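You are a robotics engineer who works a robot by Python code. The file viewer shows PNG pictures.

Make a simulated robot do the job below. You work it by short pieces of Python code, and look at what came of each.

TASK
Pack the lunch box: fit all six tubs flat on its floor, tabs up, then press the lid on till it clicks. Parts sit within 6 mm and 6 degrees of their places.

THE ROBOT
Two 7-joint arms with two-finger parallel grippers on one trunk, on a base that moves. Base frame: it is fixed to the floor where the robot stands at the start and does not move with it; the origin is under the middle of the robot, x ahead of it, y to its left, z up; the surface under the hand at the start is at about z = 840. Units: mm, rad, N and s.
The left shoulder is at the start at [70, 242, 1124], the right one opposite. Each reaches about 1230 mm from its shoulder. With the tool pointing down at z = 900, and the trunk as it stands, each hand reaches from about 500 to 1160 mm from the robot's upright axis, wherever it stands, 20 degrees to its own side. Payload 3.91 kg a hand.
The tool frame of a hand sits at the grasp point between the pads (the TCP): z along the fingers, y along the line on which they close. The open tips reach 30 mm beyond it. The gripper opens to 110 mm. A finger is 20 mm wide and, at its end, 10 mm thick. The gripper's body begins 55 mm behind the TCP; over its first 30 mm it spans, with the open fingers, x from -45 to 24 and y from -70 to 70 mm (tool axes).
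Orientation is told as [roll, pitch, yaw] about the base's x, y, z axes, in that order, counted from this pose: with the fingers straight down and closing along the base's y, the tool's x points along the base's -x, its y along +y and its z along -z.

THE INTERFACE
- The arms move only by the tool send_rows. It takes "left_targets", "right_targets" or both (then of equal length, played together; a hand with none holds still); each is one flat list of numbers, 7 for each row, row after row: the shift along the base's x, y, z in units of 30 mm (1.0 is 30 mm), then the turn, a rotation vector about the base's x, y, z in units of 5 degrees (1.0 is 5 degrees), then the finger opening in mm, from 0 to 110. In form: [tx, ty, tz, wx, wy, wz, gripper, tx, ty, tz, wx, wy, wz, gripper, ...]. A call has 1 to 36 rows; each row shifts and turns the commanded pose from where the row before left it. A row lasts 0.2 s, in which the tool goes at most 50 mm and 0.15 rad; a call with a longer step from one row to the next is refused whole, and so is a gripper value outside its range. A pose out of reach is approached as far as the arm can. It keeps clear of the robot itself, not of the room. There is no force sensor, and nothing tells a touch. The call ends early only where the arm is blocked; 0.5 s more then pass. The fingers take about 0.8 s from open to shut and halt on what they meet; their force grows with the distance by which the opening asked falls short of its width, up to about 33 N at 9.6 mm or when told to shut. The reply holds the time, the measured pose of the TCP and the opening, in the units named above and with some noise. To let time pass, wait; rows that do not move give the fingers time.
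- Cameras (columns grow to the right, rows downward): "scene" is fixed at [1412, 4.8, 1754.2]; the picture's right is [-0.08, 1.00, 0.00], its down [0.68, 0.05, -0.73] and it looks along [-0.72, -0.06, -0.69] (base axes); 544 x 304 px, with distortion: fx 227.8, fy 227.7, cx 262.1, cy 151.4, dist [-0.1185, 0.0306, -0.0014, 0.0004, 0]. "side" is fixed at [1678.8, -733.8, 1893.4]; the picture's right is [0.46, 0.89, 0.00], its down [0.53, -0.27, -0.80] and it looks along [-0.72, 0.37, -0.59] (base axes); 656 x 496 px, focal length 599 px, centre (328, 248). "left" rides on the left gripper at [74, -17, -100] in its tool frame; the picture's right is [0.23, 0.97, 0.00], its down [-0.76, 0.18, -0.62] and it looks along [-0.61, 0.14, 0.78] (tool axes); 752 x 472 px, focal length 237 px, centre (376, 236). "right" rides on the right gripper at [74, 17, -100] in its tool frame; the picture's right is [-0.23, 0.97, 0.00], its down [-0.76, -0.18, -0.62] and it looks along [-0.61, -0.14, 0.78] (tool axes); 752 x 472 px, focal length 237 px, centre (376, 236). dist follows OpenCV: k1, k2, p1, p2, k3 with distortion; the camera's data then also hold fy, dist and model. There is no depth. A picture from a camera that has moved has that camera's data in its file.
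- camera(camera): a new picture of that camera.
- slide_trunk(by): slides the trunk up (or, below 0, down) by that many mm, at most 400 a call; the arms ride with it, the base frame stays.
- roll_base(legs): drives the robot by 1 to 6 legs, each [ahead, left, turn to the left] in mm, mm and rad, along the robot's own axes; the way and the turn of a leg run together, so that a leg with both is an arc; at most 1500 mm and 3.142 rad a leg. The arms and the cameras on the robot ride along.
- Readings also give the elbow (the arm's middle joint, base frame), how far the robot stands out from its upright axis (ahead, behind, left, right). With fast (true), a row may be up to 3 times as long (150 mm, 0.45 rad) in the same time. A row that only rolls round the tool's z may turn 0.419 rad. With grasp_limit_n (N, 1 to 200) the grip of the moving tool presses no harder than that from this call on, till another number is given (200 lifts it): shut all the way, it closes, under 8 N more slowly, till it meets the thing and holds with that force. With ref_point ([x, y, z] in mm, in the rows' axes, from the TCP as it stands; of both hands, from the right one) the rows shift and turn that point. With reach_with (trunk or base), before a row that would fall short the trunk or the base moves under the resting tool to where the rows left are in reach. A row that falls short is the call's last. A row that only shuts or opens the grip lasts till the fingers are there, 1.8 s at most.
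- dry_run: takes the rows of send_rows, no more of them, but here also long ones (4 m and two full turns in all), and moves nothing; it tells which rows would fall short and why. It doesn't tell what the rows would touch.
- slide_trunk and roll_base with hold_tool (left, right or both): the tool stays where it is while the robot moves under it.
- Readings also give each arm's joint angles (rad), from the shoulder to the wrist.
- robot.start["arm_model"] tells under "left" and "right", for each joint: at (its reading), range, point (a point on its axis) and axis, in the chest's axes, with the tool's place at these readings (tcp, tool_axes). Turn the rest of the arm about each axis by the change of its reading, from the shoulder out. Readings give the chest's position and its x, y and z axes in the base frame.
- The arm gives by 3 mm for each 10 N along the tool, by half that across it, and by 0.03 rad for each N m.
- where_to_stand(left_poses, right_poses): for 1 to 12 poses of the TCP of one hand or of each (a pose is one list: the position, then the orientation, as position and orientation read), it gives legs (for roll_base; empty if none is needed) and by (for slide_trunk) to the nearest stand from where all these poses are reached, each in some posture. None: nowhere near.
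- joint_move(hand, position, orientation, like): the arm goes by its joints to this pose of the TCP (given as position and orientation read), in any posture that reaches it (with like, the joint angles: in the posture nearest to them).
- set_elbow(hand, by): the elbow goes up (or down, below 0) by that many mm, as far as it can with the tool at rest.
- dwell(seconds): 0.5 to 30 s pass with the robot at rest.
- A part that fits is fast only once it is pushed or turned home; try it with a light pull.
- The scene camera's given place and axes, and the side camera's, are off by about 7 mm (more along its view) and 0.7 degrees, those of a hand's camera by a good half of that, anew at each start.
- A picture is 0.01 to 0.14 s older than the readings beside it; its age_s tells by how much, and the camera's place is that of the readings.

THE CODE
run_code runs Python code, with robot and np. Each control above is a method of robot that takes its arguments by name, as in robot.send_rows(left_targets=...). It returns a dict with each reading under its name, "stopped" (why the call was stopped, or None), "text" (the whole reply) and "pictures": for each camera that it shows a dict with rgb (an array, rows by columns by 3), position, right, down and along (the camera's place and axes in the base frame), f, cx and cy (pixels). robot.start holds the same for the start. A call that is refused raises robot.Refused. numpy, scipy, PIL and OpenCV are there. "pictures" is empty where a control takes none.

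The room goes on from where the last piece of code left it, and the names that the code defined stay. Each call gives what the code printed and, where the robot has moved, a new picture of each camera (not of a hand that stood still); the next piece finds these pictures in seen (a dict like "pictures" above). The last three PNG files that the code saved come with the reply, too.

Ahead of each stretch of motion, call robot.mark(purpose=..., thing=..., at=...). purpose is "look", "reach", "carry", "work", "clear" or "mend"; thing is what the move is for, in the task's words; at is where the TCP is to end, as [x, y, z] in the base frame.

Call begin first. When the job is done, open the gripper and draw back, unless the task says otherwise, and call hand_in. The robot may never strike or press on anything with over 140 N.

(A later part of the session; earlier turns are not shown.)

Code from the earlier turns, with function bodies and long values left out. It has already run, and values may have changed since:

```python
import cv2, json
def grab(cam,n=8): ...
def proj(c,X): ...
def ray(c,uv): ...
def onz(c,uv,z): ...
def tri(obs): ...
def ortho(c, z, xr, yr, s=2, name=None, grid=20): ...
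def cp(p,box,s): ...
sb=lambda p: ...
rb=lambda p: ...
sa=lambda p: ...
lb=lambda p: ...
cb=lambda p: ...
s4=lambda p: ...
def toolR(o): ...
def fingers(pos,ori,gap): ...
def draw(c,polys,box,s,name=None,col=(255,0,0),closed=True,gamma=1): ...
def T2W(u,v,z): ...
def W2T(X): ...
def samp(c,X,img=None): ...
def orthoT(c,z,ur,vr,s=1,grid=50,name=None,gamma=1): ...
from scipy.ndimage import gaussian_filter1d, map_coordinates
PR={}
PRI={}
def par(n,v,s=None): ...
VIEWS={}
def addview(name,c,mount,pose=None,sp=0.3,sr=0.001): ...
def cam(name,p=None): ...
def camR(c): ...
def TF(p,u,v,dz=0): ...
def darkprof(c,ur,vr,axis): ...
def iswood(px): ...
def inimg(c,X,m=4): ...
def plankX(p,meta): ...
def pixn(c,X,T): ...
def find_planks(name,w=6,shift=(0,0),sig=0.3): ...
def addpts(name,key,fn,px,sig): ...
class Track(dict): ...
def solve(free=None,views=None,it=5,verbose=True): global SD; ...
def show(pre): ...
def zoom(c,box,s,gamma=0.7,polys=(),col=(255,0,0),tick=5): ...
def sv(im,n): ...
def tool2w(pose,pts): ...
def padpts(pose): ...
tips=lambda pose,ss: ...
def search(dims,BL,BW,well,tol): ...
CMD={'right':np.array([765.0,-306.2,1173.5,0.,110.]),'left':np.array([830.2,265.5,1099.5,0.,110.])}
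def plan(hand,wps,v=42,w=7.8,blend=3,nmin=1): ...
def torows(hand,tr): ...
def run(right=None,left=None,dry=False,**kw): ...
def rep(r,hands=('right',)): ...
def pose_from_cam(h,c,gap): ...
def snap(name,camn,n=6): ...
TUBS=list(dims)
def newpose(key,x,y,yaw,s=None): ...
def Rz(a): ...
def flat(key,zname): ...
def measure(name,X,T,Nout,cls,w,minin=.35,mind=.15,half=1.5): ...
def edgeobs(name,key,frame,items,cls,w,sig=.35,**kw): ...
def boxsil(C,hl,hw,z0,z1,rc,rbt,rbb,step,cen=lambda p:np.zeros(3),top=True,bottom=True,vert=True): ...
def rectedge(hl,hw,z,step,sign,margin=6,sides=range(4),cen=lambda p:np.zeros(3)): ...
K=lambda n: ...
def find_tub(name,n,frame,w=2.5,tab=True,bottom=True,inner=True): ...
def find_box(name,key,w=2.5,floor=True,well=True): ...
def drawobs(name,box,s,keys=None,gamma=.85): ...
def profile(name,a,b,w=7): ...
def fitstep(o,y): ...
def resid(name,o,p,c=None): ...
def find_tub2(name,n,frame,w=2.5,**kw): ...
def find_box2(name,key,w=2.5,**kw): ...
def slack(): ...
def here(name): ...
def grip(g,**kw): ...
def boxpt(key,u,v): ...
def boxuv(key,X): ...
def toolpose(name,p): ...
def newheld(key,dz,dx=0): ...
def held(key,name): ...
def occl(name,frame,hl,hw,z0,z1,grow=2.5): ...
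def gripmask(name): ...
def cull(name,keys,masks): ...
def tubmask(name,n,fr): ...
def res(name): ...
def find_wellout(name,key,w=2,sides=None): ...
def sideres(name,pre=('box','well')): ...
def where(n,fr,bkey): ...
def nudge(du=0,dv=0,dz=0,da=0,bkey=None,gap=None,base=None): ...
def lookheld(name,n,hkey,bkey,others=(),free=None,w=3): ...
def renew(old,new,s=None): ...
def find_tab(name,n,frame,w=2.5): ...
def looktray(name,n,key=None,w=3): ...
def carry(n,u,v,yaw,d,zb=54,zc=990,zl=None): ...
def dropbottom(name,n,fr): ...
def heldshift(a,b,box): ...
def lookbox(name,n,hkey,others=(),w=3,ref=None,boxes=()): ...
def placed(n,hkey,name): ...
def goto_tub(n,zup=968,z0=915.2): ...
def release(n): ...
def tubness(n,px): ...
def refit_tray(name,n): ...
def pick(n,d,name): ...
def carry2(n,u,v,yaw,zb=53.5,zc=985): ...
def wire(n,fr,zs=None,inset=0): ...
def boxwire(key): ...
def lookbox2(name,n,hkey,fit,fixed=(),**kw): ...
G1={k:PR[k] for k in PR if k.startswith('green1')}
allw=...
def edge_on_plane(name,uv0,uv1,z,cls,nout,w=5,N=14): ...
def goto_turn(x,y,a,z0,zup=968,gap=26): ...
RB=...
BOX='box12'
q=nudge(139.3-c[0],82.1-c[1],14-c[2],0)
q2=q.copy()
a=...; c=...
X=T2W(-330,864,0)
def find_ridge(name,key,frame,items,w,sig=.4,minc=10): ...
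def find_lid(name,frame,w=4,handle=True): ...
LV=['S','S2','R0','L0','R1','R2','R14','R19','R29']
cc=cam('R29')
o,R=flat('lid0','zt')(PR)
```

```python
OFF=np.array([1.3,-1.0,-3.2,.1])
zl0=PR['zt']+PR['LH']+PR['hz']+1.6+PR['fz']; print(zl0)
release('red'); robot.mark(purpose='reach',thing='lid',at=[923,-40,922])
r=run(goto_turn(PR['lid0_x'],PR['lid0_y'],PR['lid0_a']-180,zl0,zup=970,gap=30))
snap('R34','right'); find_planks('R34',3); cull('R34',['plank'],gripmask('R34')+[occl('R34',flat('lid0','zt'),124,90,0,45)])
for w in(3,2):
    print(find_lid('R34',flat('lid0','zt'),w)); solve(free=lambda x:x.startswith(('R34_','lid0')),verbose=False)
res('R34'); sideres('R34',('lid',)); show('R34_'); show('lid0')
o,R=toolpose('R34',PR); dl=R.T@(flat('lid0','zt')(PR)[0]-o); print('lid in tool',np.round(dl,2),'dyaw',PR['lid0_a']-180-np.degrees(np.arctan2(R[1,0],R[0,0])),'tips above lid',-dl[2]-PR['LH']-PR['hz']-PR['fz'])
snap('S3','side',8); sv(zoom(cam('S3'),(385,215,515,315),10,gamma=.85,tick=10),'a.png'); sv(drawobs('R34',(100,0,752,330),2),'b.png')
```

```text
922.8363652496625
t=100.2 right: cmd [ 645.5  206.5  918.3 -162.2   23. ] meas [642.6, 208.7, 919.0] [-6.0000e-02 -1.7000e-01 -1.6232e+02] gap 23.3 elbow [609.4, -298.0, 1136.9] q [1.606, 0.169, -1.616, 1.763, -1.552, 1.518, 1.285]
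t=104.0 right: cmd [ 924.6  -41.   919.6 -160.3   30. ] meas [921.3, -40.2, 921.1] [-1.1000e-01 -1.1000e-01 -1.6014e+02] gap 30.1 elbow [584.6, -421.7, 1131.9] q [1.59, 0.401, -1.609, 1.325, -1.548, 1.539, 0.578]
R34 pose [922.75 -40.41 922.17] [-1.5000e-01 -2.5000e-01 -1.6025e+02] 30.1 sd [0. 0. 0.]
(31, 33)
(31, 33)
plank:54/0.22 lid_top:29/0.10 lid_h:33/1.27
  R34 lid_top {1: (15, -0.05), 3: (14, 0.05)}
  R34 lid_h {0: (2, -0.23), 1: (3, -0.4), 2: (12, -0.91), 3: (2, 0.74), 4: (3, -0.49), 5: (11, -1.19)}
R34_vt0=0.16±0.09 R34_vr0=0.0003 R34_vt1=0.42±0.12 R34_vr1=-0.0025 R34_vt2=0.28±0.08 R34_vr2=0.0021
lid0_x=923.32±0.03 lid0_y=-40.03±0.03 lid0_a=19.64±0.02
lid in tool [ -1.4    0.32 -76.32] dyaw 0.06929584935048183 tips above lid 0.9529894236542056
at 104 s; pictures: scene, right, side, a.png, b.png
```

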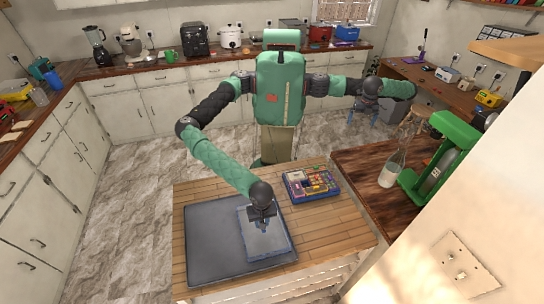

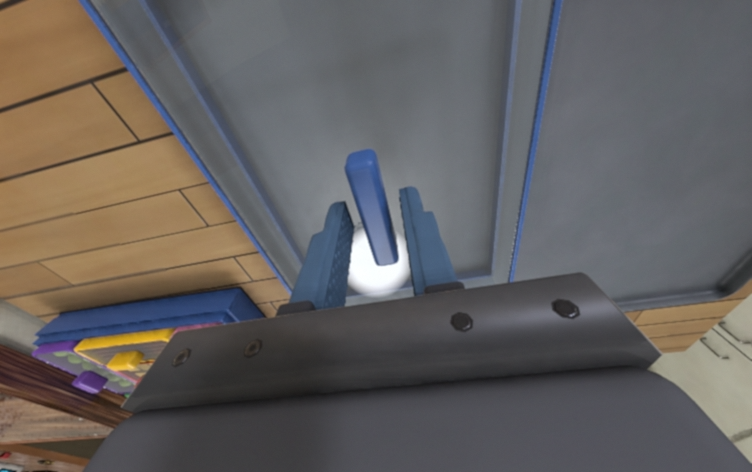

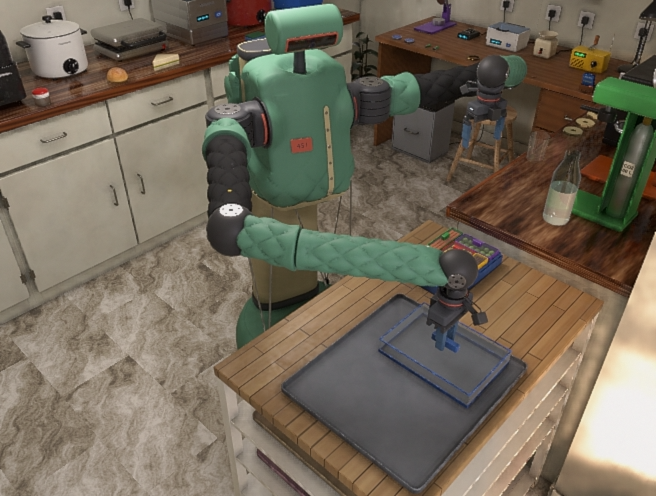

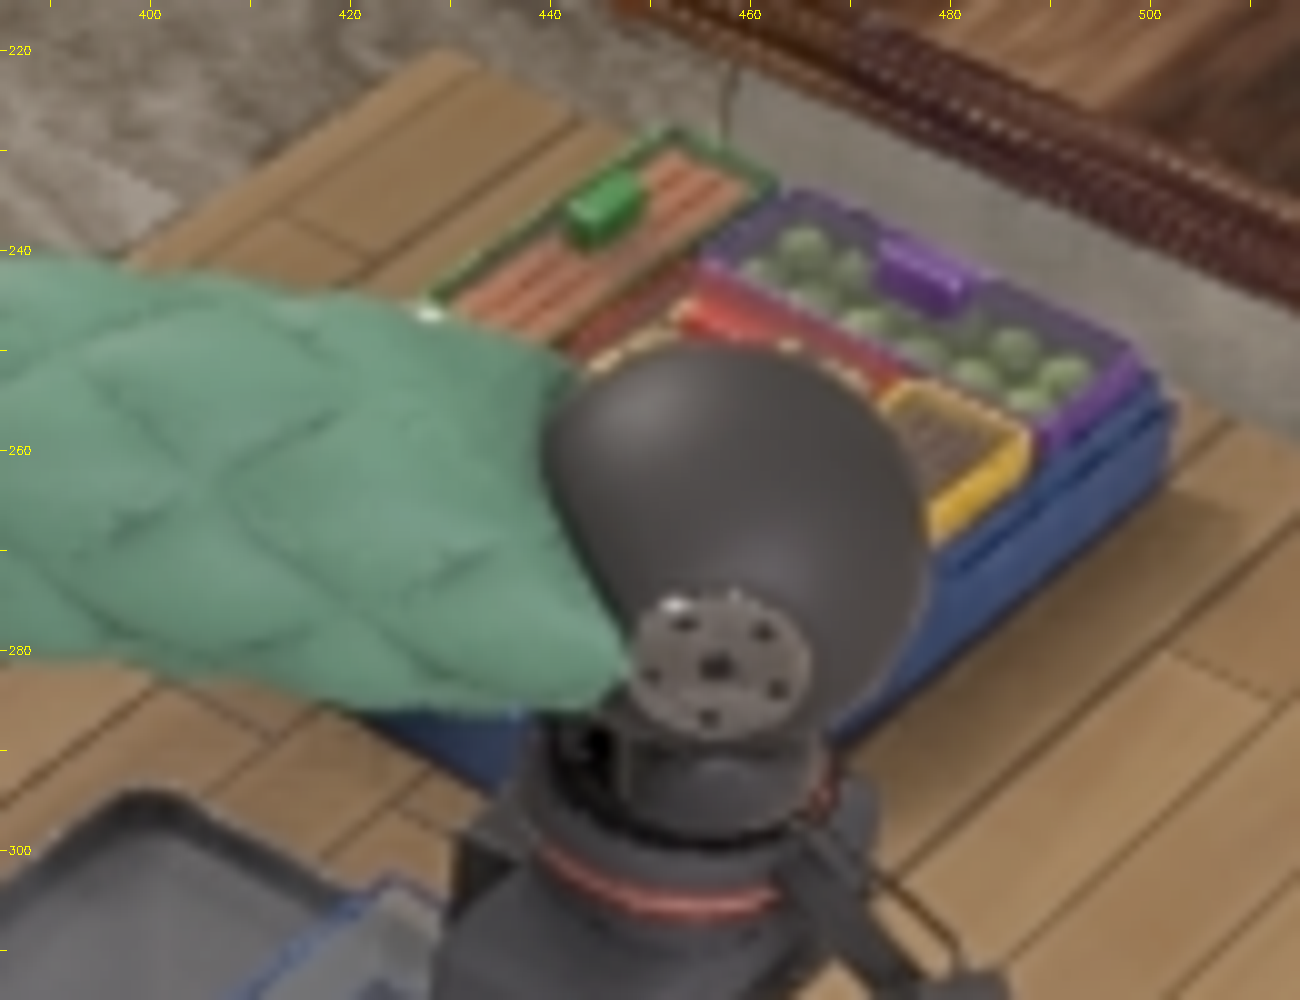

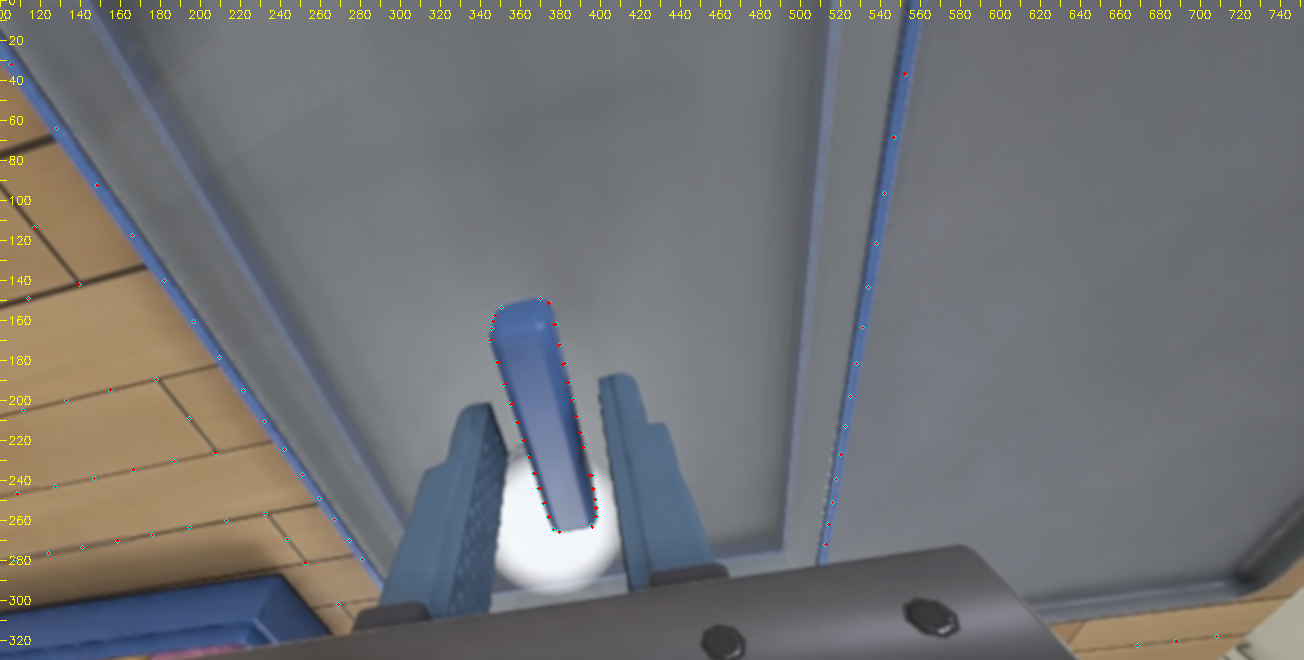

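```python
robot.mark(purpose='reach',thing='lid',at=[923,-40,922])
r=grip(0); c=CMD['right'].copy()
robot.mark(purpose='carry',thing='lid',at=[923,-40,982])
r=run(np.vstack([c[None],plan('right',[(c[0],c[1],c[2]+14,c[3],0,9),(c[0],c[1],c[2]+60,c[3],0,20)])]))
snap('R35','right'); k='lidH'; newheld(k,dl[2],dl[0]); PRI[k+'_dz']=(dl[2],.4); PRI[k+'_dx']=(dl[0],.4); fr=held(k,'R35')
for w in(4,2):
    print(find_lid('R35',fr,w)); solve(free=lambda x:x.startswith(k+'_'),views=['R35'],verbose=False)
show(k+'_'); sideres('R35',('lid',))
LB=[(340,143,385,175),(366,255,388,272)]
print([heldshift('R34','R35',b) for b in LB])
sv(drawobs('R35',(60,0,660,330),3),'a.png')
```

```text
t=104.5 right: cmd [ 924.6  -41.   919.6 -160.3    0. ] meas [921.6, -40.2, 921.3] [-1.1000e-01 -2.3000e-01 -1.6014e+02] gap 15.5 elbow [584.6, -421.7, 1131.9] q [1.59, 0.4, -1.609, 1.323, -1.546, 1.541, 0.578]
t=106.3 right: cmd [ 924.6  -41.   979.6 -160.3    0. ] meas [922.7, -40.8, 980.3] [-1.1000e-01 -2.3000e-01 -1.6014e+02] gap 15.5 elbow [582.2, -416.4, 1157.7] q [1.644, 0.398, -1.58, 1.314, -1.511, 1.602, 0.572]
R35 pose [923.39 -39.67 981.62] [  -0.18   -0.29 -160.19] 15.5 sd [0. 0. 0.]
(32, 25)
(32, 23)
lidH_dx=-1.35±0.13 lidH_dy=-0.0446 lidH_dz=-76.39±0.07 lidH_rx=0.0031 lidH_ry=0.0057 lidH_rz=-0.0015
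  R35 lid_top {1: (14, 0.02), 3: (17, 0.03)}
  R35 lid_h {0: (1, 0.45), 2: (4, -1.46), 3: (2, -0.04), 4: (3, 0.4), 5: (6, -0.6)}
[(-0.17, 0.62, 0.94), (-0.31, 0.41, 0.89)]
at 106 s; pictures: scene, right, side, a.png
```

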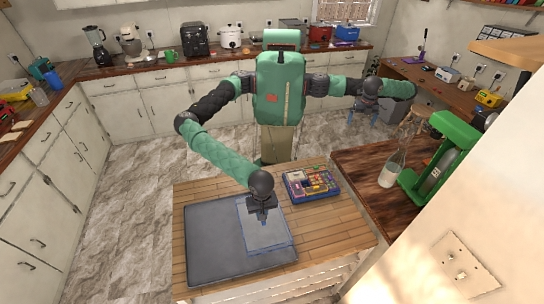

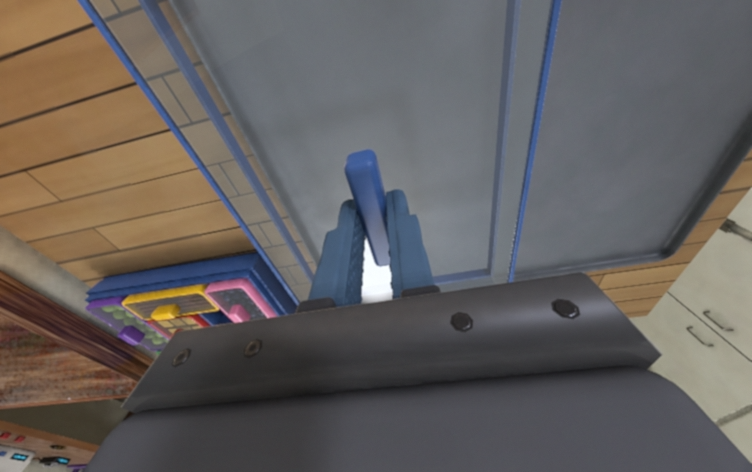

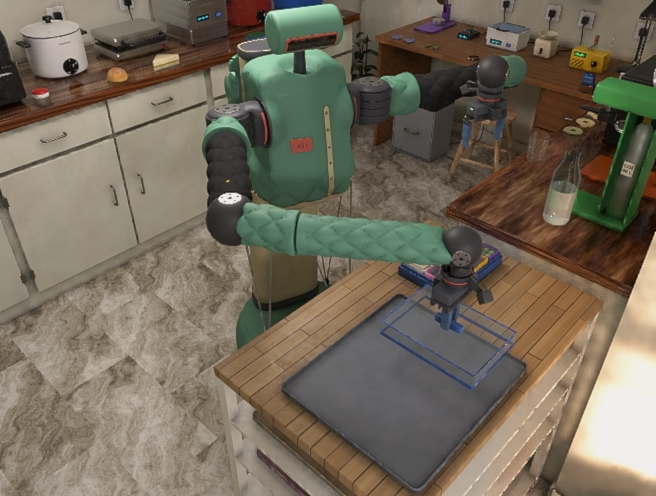

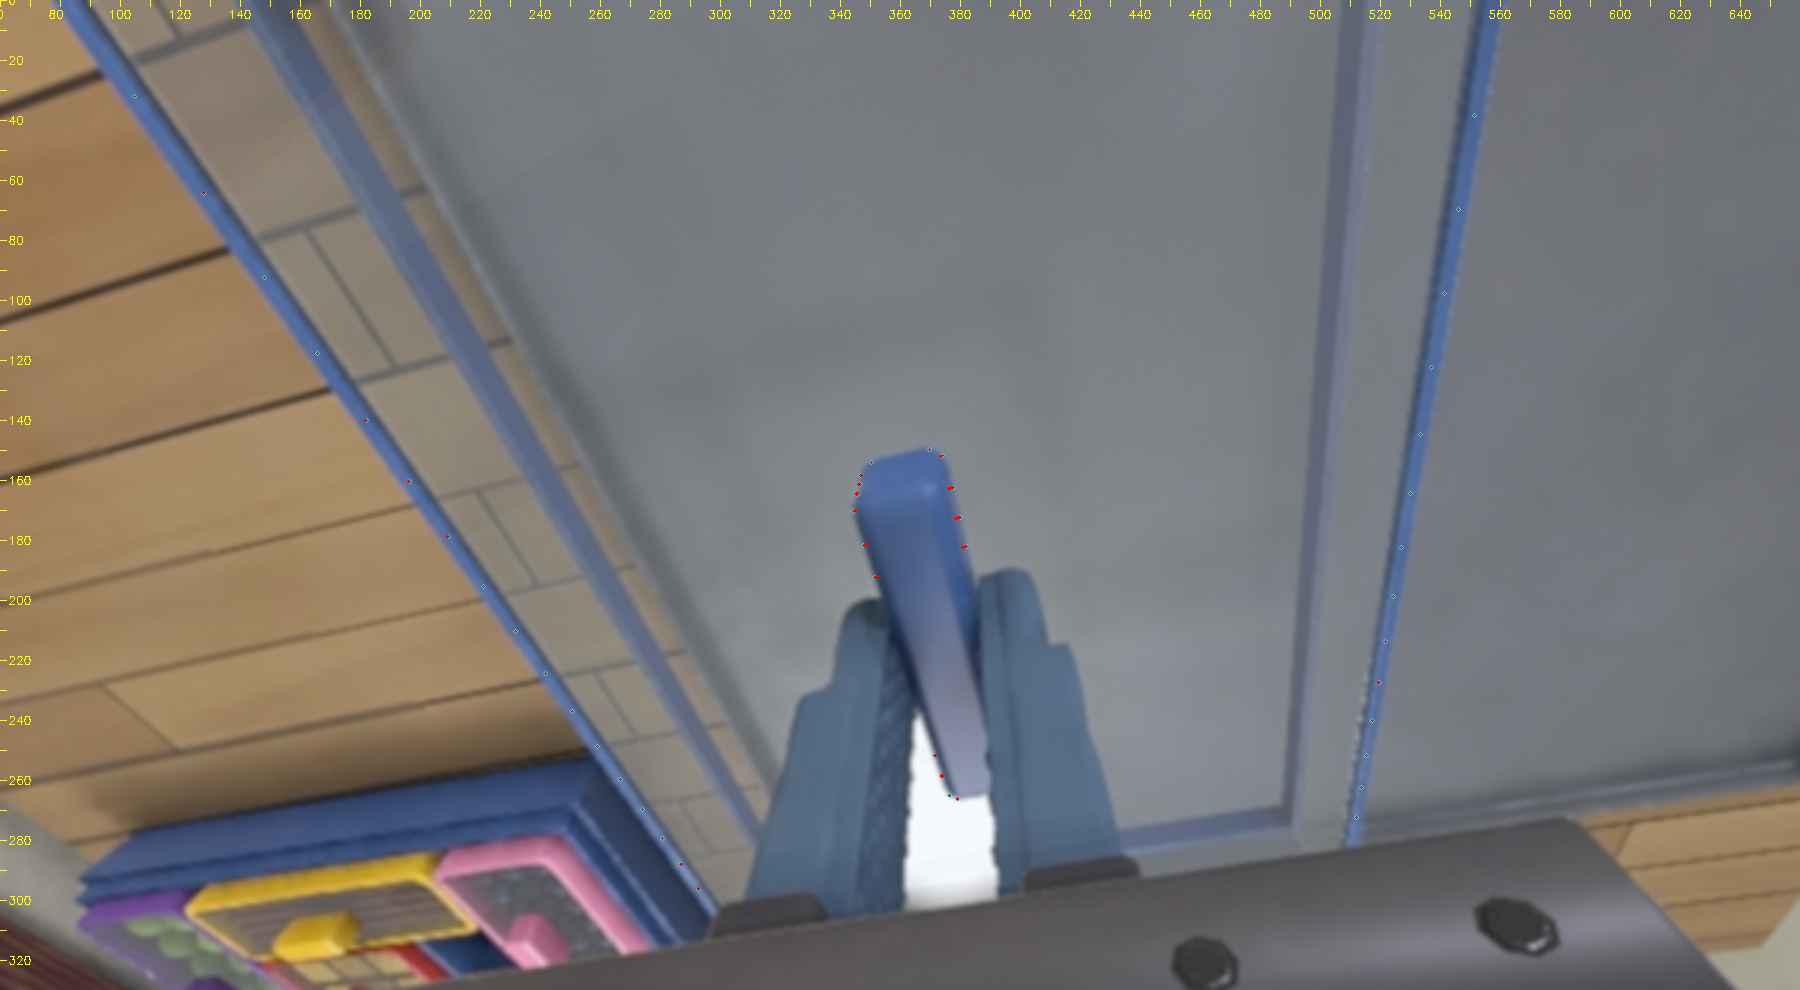

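```python
newpose('boxF',650.95,186.15,107.98,.4); PRI['boxF_a']=(107.98,.12); BOX='boxF'
k='lidH'; yaw=PR['boxF_a']-180-np.degrees(PR[k+'_rz']); P_=np.array([PR['boxF_x'],PR['boxF_y'],0])-Rz(yaw)@np.array([PR[k+'_dx'],PR[k+'_dy'],0]); z=PR['tz']+46-PR[k+'_dz']
OFF=np.array([1.5,-1.2,-2.6,.2]); c=CMD['right'].copy(); x,y,ya=P_[0]+OFF[0],P_[1]+OFF[1],yaw+OFF[3]; e=np.array([x-c[0],y-c[1]]); e/=np.linalg.norm(e)
tr=plan('right',[(c[0]+25*e[0],c[1]+25*e[1],1000,c[3]+4,0,26),(x-8*e[0],y-8*e[1],1000,ya,0),(x,y,990,ya,0,12),(x,y,z+OFF[2],ya,0,9)],v=34,w=7)
robot.mark(purpose='carry',thing='lid',at=[round(P_[0]),round(P_[1]),round(z)])
r=run(tr)
snap('R36','right'); print('shift',[heldshift('R35','R36',b) for b in LB])
def lidocc(name,fr): return occl(name,fr,124,90,0,45)
def wherelid(fr):
    o,R=fr(PR); cs=np.array([boxuv(BOX,o+R@[a*122,b*88,0]) for a in(-1,1) for b in(-1,1)]); c=boxuv(BOX,o)-[PR['BL']/2,PR['BW']/2,0]
    a=(np.degrees(np.arctan2(R[1,0],R[0,0]))-PR[BOX+'_a']+45)%90-45; print('lid off centre u,v / z',np.round(c,2),'angle',round(a,2),'corner z',np.round(cs[:,2],1)); return c,a
for w in(3,2):
    print(find_planks('R36',w)); cull('R36',['plank'],gripmask('R36')+[lidocc('R36',held('lidH','R36'))]); solve(free=lambda x:x.startswith('R36_'),views=['R36'],verbose=False)
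res('R36'); show('R36_'); c,a=wherelid(held('lidH','R36'))
def lidwire(fr):
    o,R=fr(PR); rect=lambda a,b,z:o+np.array([[i*a,j*b,z] for i,j in((1,1),(-1,1),(-1,-1),(1,-1))])@R.T
    dense=lambda P4:np.vstack([P4[i]+(P4[(i+1)%4]-P4[i])*t for i in range(4) for t in np.linspace(0,1,8)[:-1]])
    return [dense(rect(PR['LL']/2,PR['LW']/2,PR['LH']))]
sv(zoom(cam('R36'),(60,0,660,330),3,gamma=.8,tick=10,polys=allw(TUBS)+lidwire(held('lidH','R36'))),'a.png'); sv(zoom(cam('R36'),(60,0,660,330),3,gamma=.8,tick=10),'b.png')
```

```text
t=110.6 right: cmd [652.9 183.7 959.8 -71.7   0. ] meas [650.8, 185.3, 961.8] [ -0.29   0.   -71.73] gap 15.5 elbow [608.4, -321.7, 1146.5] q [1.606, 0.209, -1.548, 1.78, -1.534, 1.59, -0.318]
R36 pose [652.15 184.92 962.6 ] [ -0.27  -0.17 -71.77] 15.5 sd [0. 0. 0.]
shift [(-0.28, 0.45, 0.72), (-0.2, -0.55, 0.86)]
(30, 1)
(28, 1)
plank:27/0.04
R36_vt0=-0.17±0.40 R36_vr0=0.0003 R36_vt1=-0.0649 R36_vr1=-0.0014 R36_vt2=-0.27±0.25 R36_vr2=0.0005
lid off centre u,v / z [-8.000e-02  3.000e-02  4.637e+01] angle 0.09 corner z [46.9 46.5 46.2 45.8]
at 111 s; pictures: scene, right, side, a.png, b.png
```

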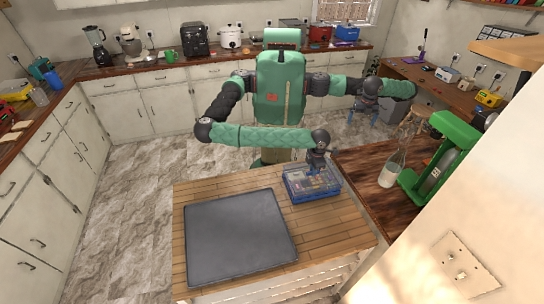

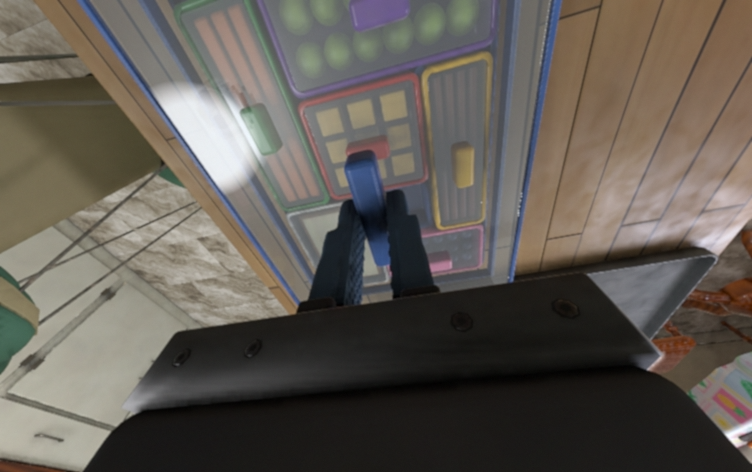

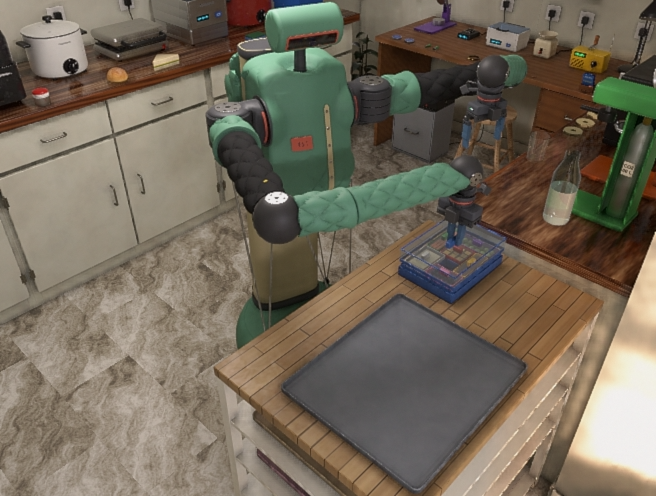

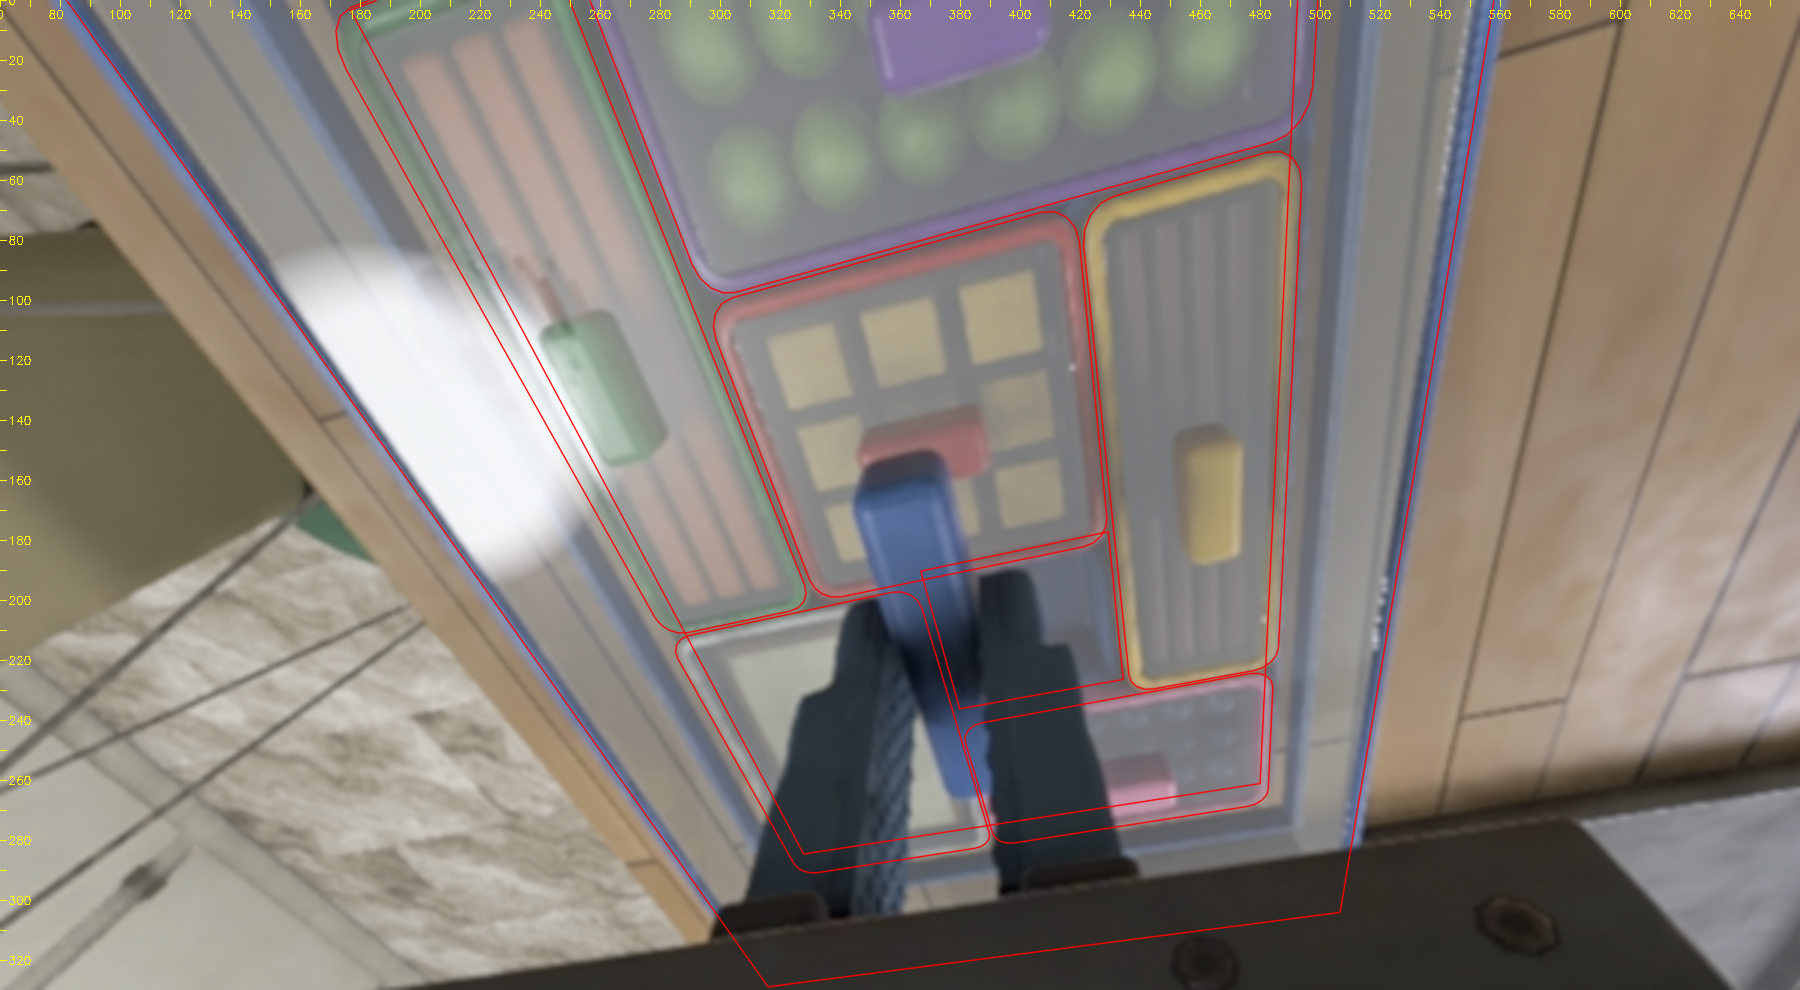

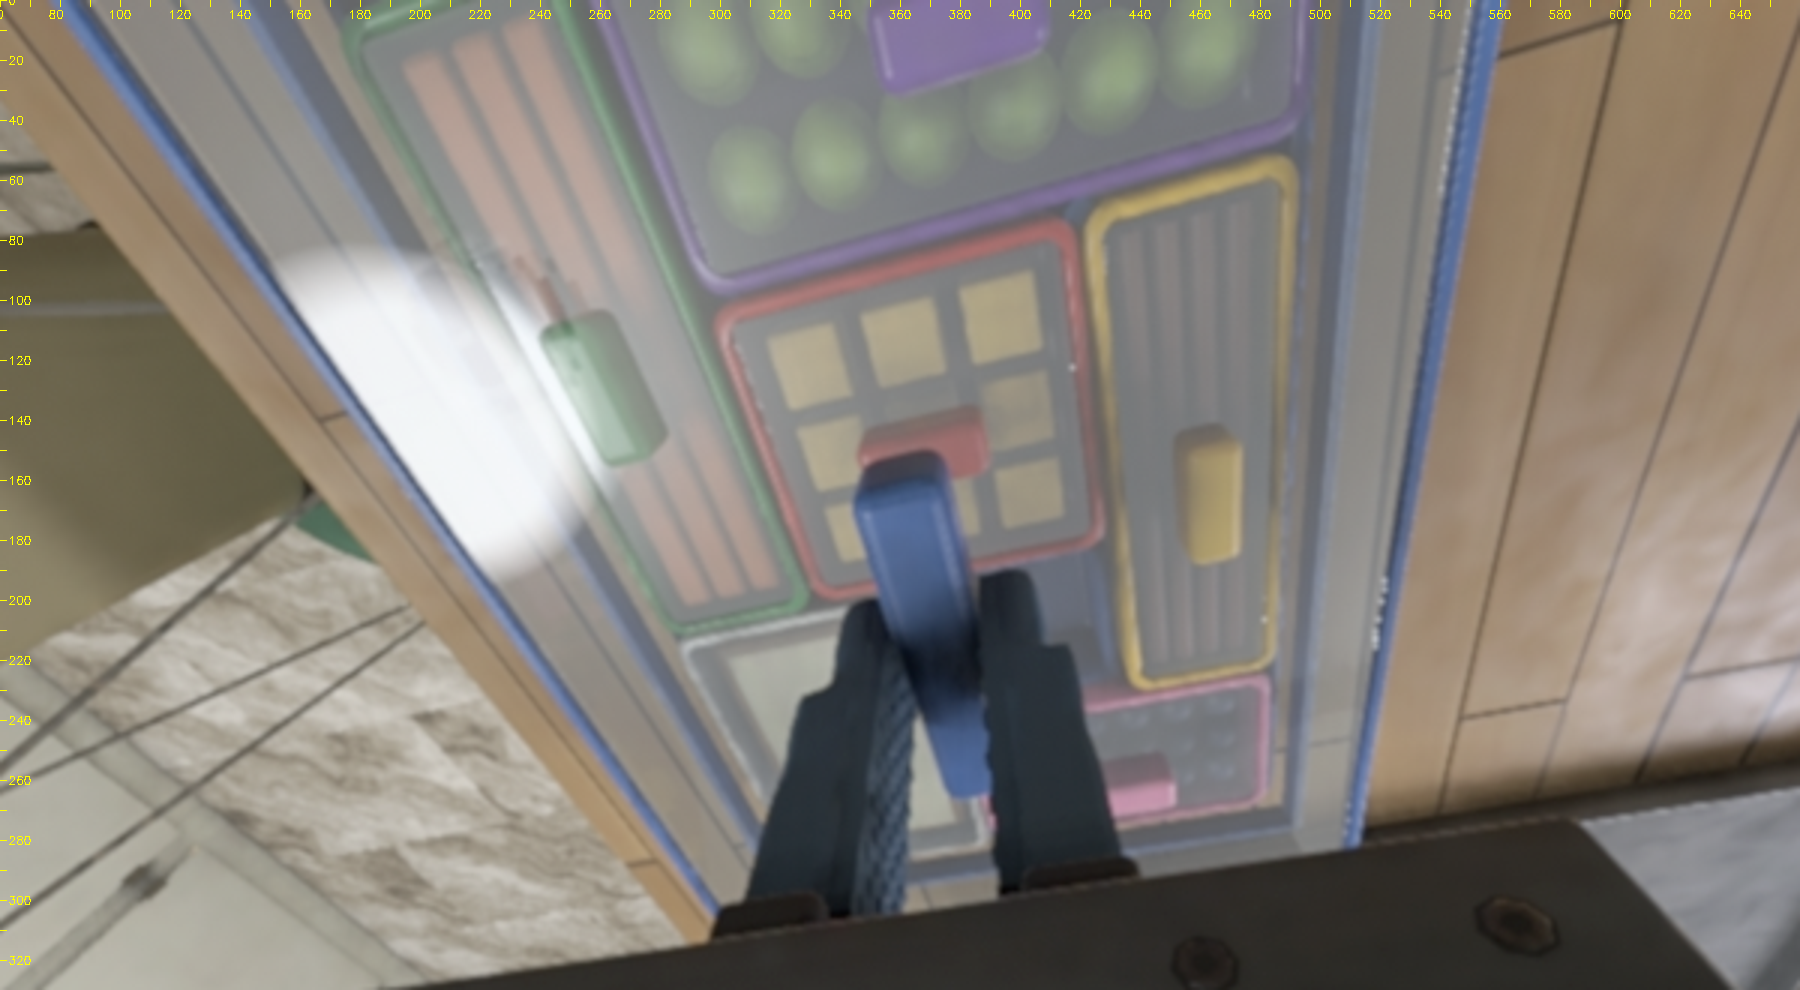

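```python
def looklid(name,fitlid=True):
    snap(name,'right'); k=name+'L'; renew('lidH',k); PRI[k+'_dz']=(PR['lidH_dz'],1.5); PRI[k+'_rx']=(PR['lidH_rx'],.02); PRI[k+'_ry']=(PR['lidH_ry'],.02); PRI[k+'_dx']=(PR['lidH_dx'],.5); fr=held(k,name)
    for w in(3.5,2):
        find_planks(name,w); cull(name,['plank'],gripmask(name)+[lidocc(name,fr)]); find_lid(name,fr,w+1)
        for m in('yellow','red'):
            o_=flat(m+'1','zp'); edgeobs(name,m+'_c',o_,rectedge(lambda p,m=m:p[m+'_L']/2-p['rw'],lambda p,m=m:p[m+'_W']/2-p['rw'],K('H'),6,-1),m,min(w,2.5),sig=.7,minin=.15,mind=.1)
        cull(name,['yellow*','red*'],gripmask(name)+[occl(name,fr,35,8,44,62)])
        solve(free=lambda x:x.startswith((name+'_',k+'_')),views=[name],verbose=False)
    res(name); show(name+'_'); show(k+'_'); o,R=toolpose(name,PR); print('TCP z',round(o[2],2),'cmd z',round(CMD['right'][2]-OFF[2],2))
    snap(name+'S','side',6)
    return wherelid(fr)
c,a=looklid('R36b')
robot.mark(purpose='carry',thing='lid',at=[652,185,948])
r=run(plan('right',[nudge(-c[0]*.7,-c[1]*.7,31.5-c[2],-a*.7)],v=4,blend=2))
c,a=looklid('R37')
sbx=(392,212,512,308)
sv(np.hstack([zoom(cam('R36bS'),sbx,7,gamma=.8,tick=10),zoom(cam('R37S'),sbx,7,gamma=.8,tick=10)]),'a.png')
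```

```text
R36b pose [652.15 184.92 962.6 ] [ -0.27  -0.17 -71.77] 15.5 sd [0. 0. 0.]
plank:28/0.06 lid_top:31/0.20 lid_h:12/0.34 yellow_c:34/0.60 red_c:29/0.62
R36b_vt0=-0.16±0.15 R36b_vr0=-0.0003 R36b_vt1=-0.61±0.17 R36b_vr1=-0.0022 R36b_vt2=-0.76±0.10 R36b_vr2=0.0012
R36bL_dx=-1.20±0.23 R36bL_dy=-0.20±0.04 R36bL_dz=-76.46±0.07 R36bL_rx=0.0071 R36bL_ry=0.0096 R36bL_rz=0.0004
TCP z 962.84 cmd z 962.38
lid off centre u,v / z [ 0.42 -0.09 46.38] angle 0.13 corner z [47.1 47.3 45.5 45.7]
t=111.9 right: cmd [653.1 183.4 944.9 -71.8   0. ] meas [651.9, 184.2, 947.8] [ -0.29  -0.11 -71.73] gap 15.5 elbow [603.9, -317.8, 1138.2] q [1.592, 0.211, -1.562, 1.782, -1.552, 1.58, -0.318]
R37 pose [651.48 183.56 947.89] [ -0.35  -0.3  -71.85] 15.5 sd [0. 0. 0.]
plank:30/0.04 lid_top:31/0.08 lid_h:11/0.34 yellow_c:34/0.55 red_c:24/0.50
R37_vt0=0.36±0.13 R37_vr0=0.0007 R37_vt1=-0.95±0.15 R37_vr1=0.0007 R37_vt2=-0.89±0.08 R37_vr2=0.0013
R37L_dx=-1.43±0.26 R37L_dy=-0.20±0.04 R37L_dz=-76.27±0.07 R37L_rx=0.0065 R37L_ry=0.0080 R37L_rz=0.0009
TCP z 947.93 cmd z 947.5
lid off centre u,v / z [-0.32 -0.11 31.66] angle 0.18 corner z [31.9 32.2 31.1 31.4]
at 112 s; pictures: scene, right, side, a.png
```

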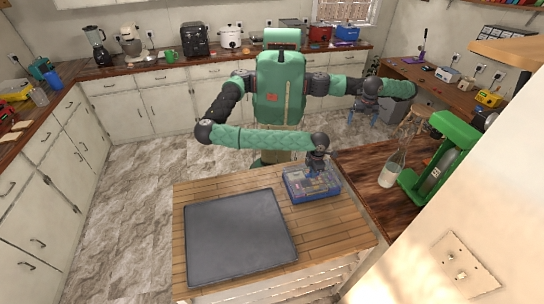

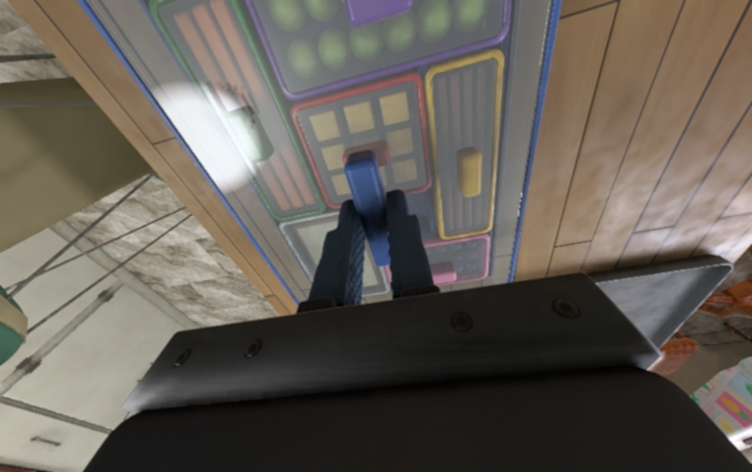

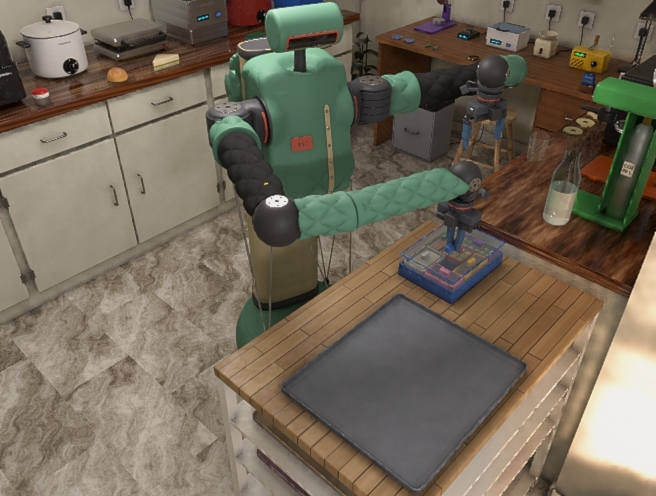

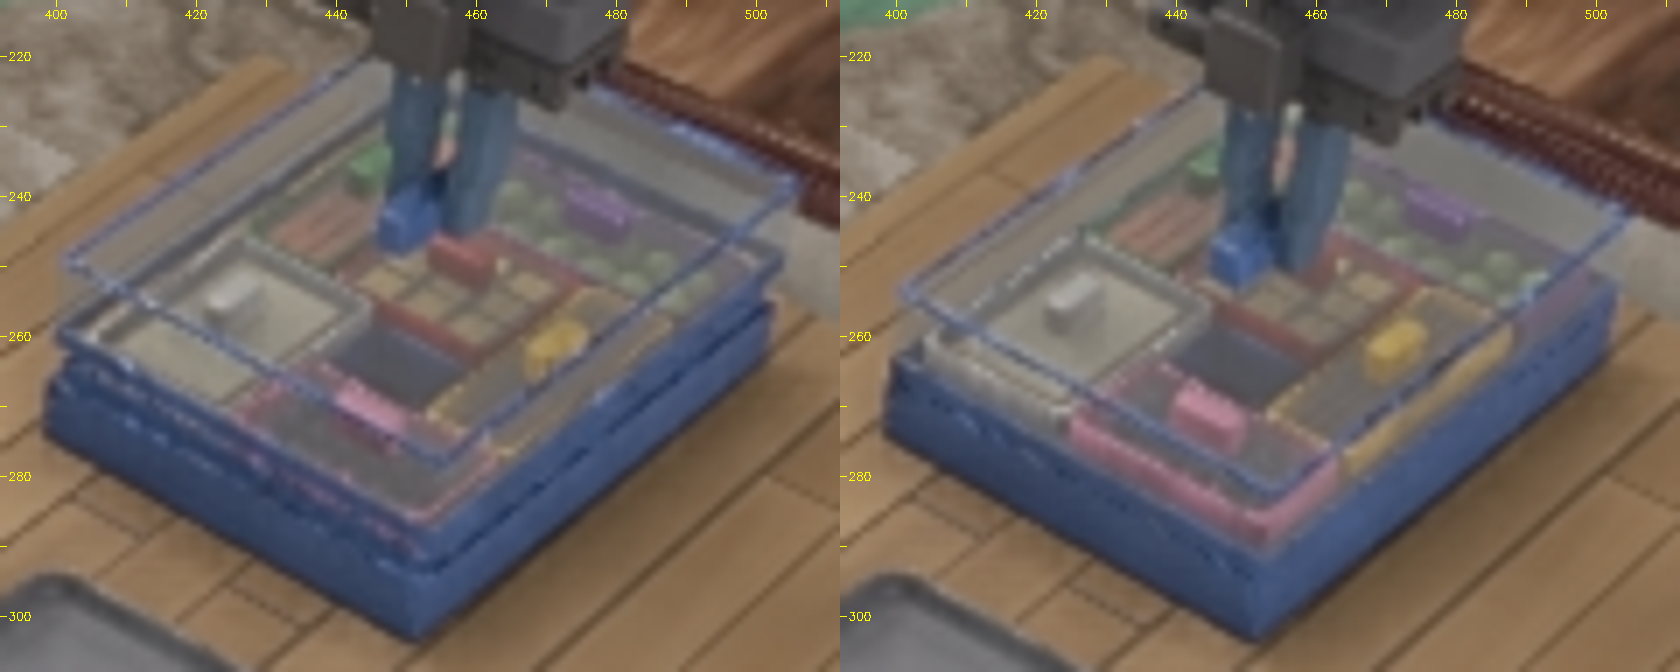

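```python
robot.mark(purpose='work',thing='lid',at=[652,185,944])
Z0=CMD['right'].copy()
tr=plan('right',[nudge(0,0,-13)],v=3,blend=2); r=run(np.vstack([tr,tr[-1:]]))
c,a=looklid('R38')
sv(np.hstack([zoom(cam('R37S'),sbx,7,gamma=.8,tick=10),zoom(cam('R38S'),sbx,7,gamma=.8,tick=10)]),'a.png')
```

```text
t=113.4 right: cmd [653.1 183.4 931.9 -71.8   0. ] meas [649.6, 185.2, 946.5] [ -0.11  -0.17 -71.73] gap 15.5 elbow [608.9, -316.9, 1138.8] q [1.588, 0.208, -1.564, 1.777, -1.557, 1.578, -0.319]
R38 pose [651.06 184.23 947.28] [ -0.13  -0.27 -71.84] 15.5 sd [0. 0. 0.]
plank:30/0.05 lid_top:31/0.12 lid_h:11/0.38 yellow_c:32/0.47 red_c:24/0.37
R38_vt0=0.24±0.13 R38_vr0=-0.0006 R38_vt1=-0.76±0.15 R38_vr1=-0.0002 R38_vt2=-0.74±0.08 R38_vr2=0.0016
R38L_dx=-1.39±0.25 R38L_dy=-0.14±0.04 R38L_dz=-76.44±0.07 R38L_rx=0.0076 R38L_ry=0.0076 R38L_rz=0.0019
TCP z 947.43 cmd z 934.5
lid off centre u,v / z [ 0.04 -0.32 30.99] angle 0.21 corner z [30.7 31.8 30.2 31.3]
at 113 s; pictures: scene, side, a.png
```

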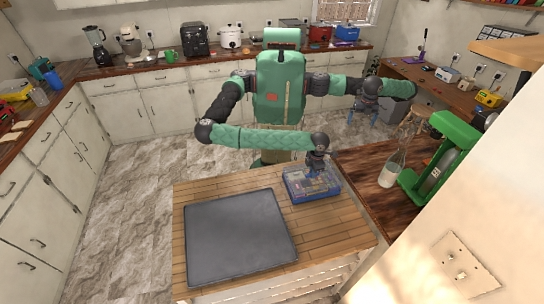

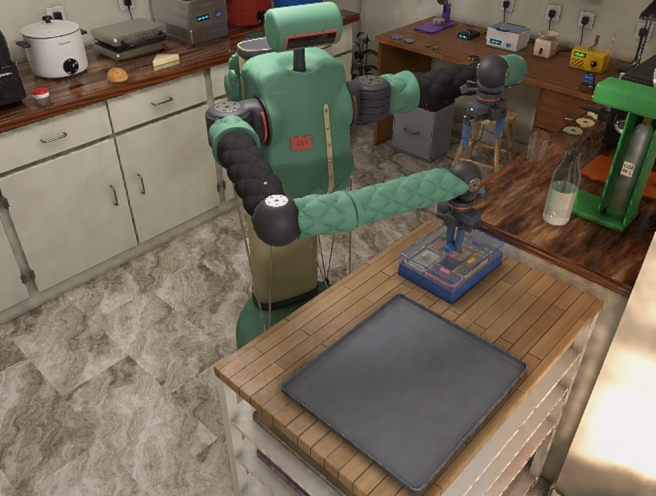

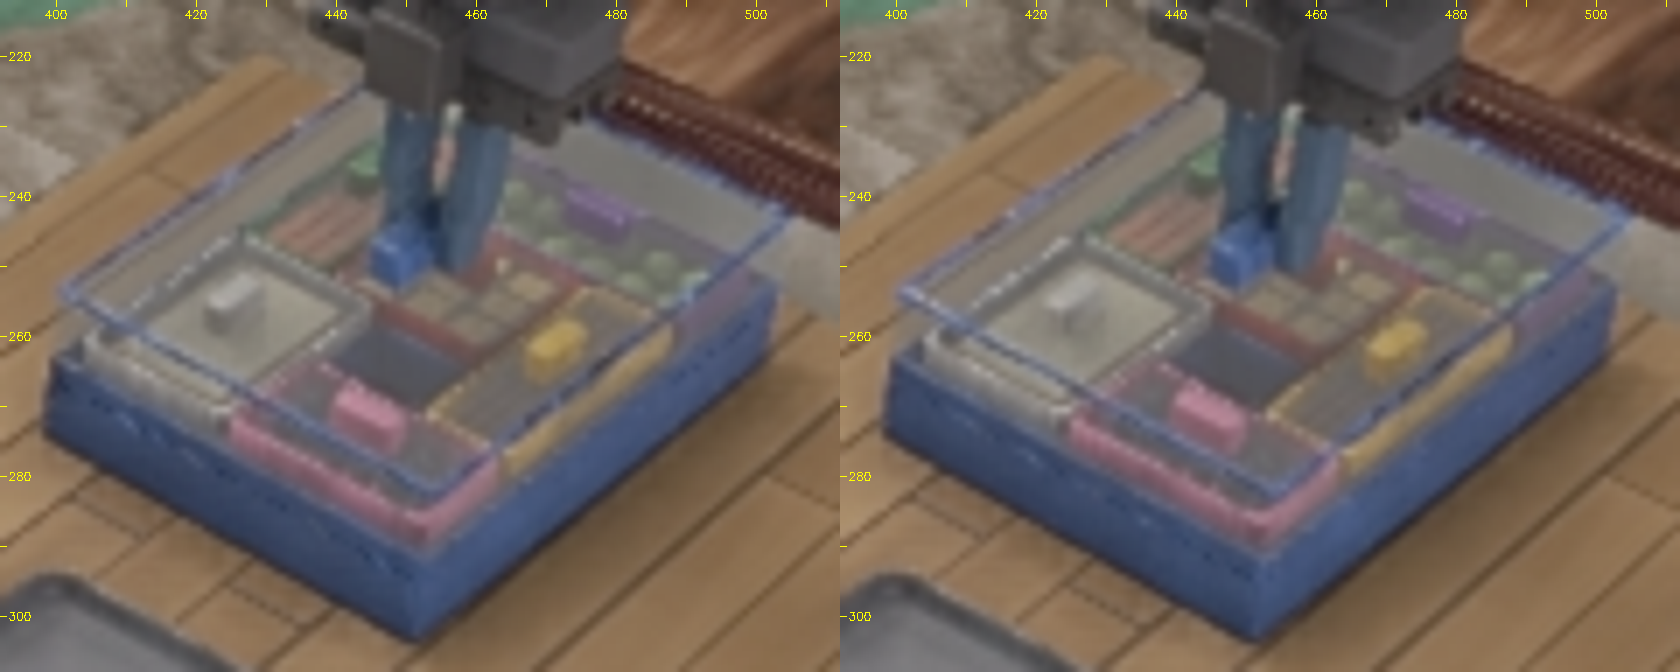

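```python
robot.mark(purpose='work',thing='lid',at=[652,185,950])
r=run(plan('right',[nudge(0,0,13+2.6)],v=5,blend=2))
c,a=looklid('R39')
TB={'purple':(285,10,340,95),'purple2':(420,10,500,50),'yellow':(440,130,500,215),'red':(305,95,345,175),'plank':(560,20,740,200)}
for ref in('R37','R38'): print(ref,{k:heldshift(ref,'R39',b) for k,b in TB.items()})
sv(np.hstack([zoom(cam('R38S'),sbx,7,gamma=.8,tick=10),zoom(cam('R39S'),sbx,7,gamma=.8,tick=10)]),'a.png')
```

```text
t=115.0 right: cmd [653.1 183.4 947.5 -71.8   0. ] meas [649.0, 184.3, 948.6] [-2.300e-01 -6.000e-02 -7.168e+01] gap 15.5 elbow [605.5, -321.7, 1136.9] q [1.595, 0.211, -1.559, 1.784, -1.548, 1.58, -0.316]
R39 pose [650.82 183.2  951.14] [ -0.19  -0.14 -71.82] 15.5 sd [0. 0. 0.]
plank:30/0.07 lid_top:31/0.08 lid_h:11/0.39 yellow_c:34/0.39 red_c:22/0.65
R39_vt0=0.40±0.14 R39_vr0=-0.0001 R39_vt1=-1.86±0.15 R39_vr1=-0.0013 R39_vt2=-0.72±0.09 R39_vr2=0.0009
R39L_dx=-1.34±0.27 R39L_dy=-0.0198 R39L_dz=-76.43±0.07 R39L_rx=0.0098 R39L_ry=0.0062 R39L_rz=0.0013
TCP z 950.56 cmd z 950.1
lid off centre u,v / z [ 0.17 -0.69 34.14] angle 0.19 corner z [34.  35.1 33.2 34.2]
R37 {'purple': (3.15, 0.11, 0.95), 'purple2': (-0.11, 0.88, 0.98), 'yellow': (-0.21, -2.08, 0.95), 'red': (2.27, -0.79, 0.87), 'plank': (-0.99, -3.87, 0.91)}
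R38 {'purple': (2.59, -0.59, 0.91), 'purple2': (-0.48, -0.08, 0.97), 'yellow': (-0.83, -1.53, 0.94), 'red': (1.85, -1.35, 0.91), 'plank': (-2.15, -1.41, 0.93)}
at 115 s; pictures: scene, right, side, a.png
```

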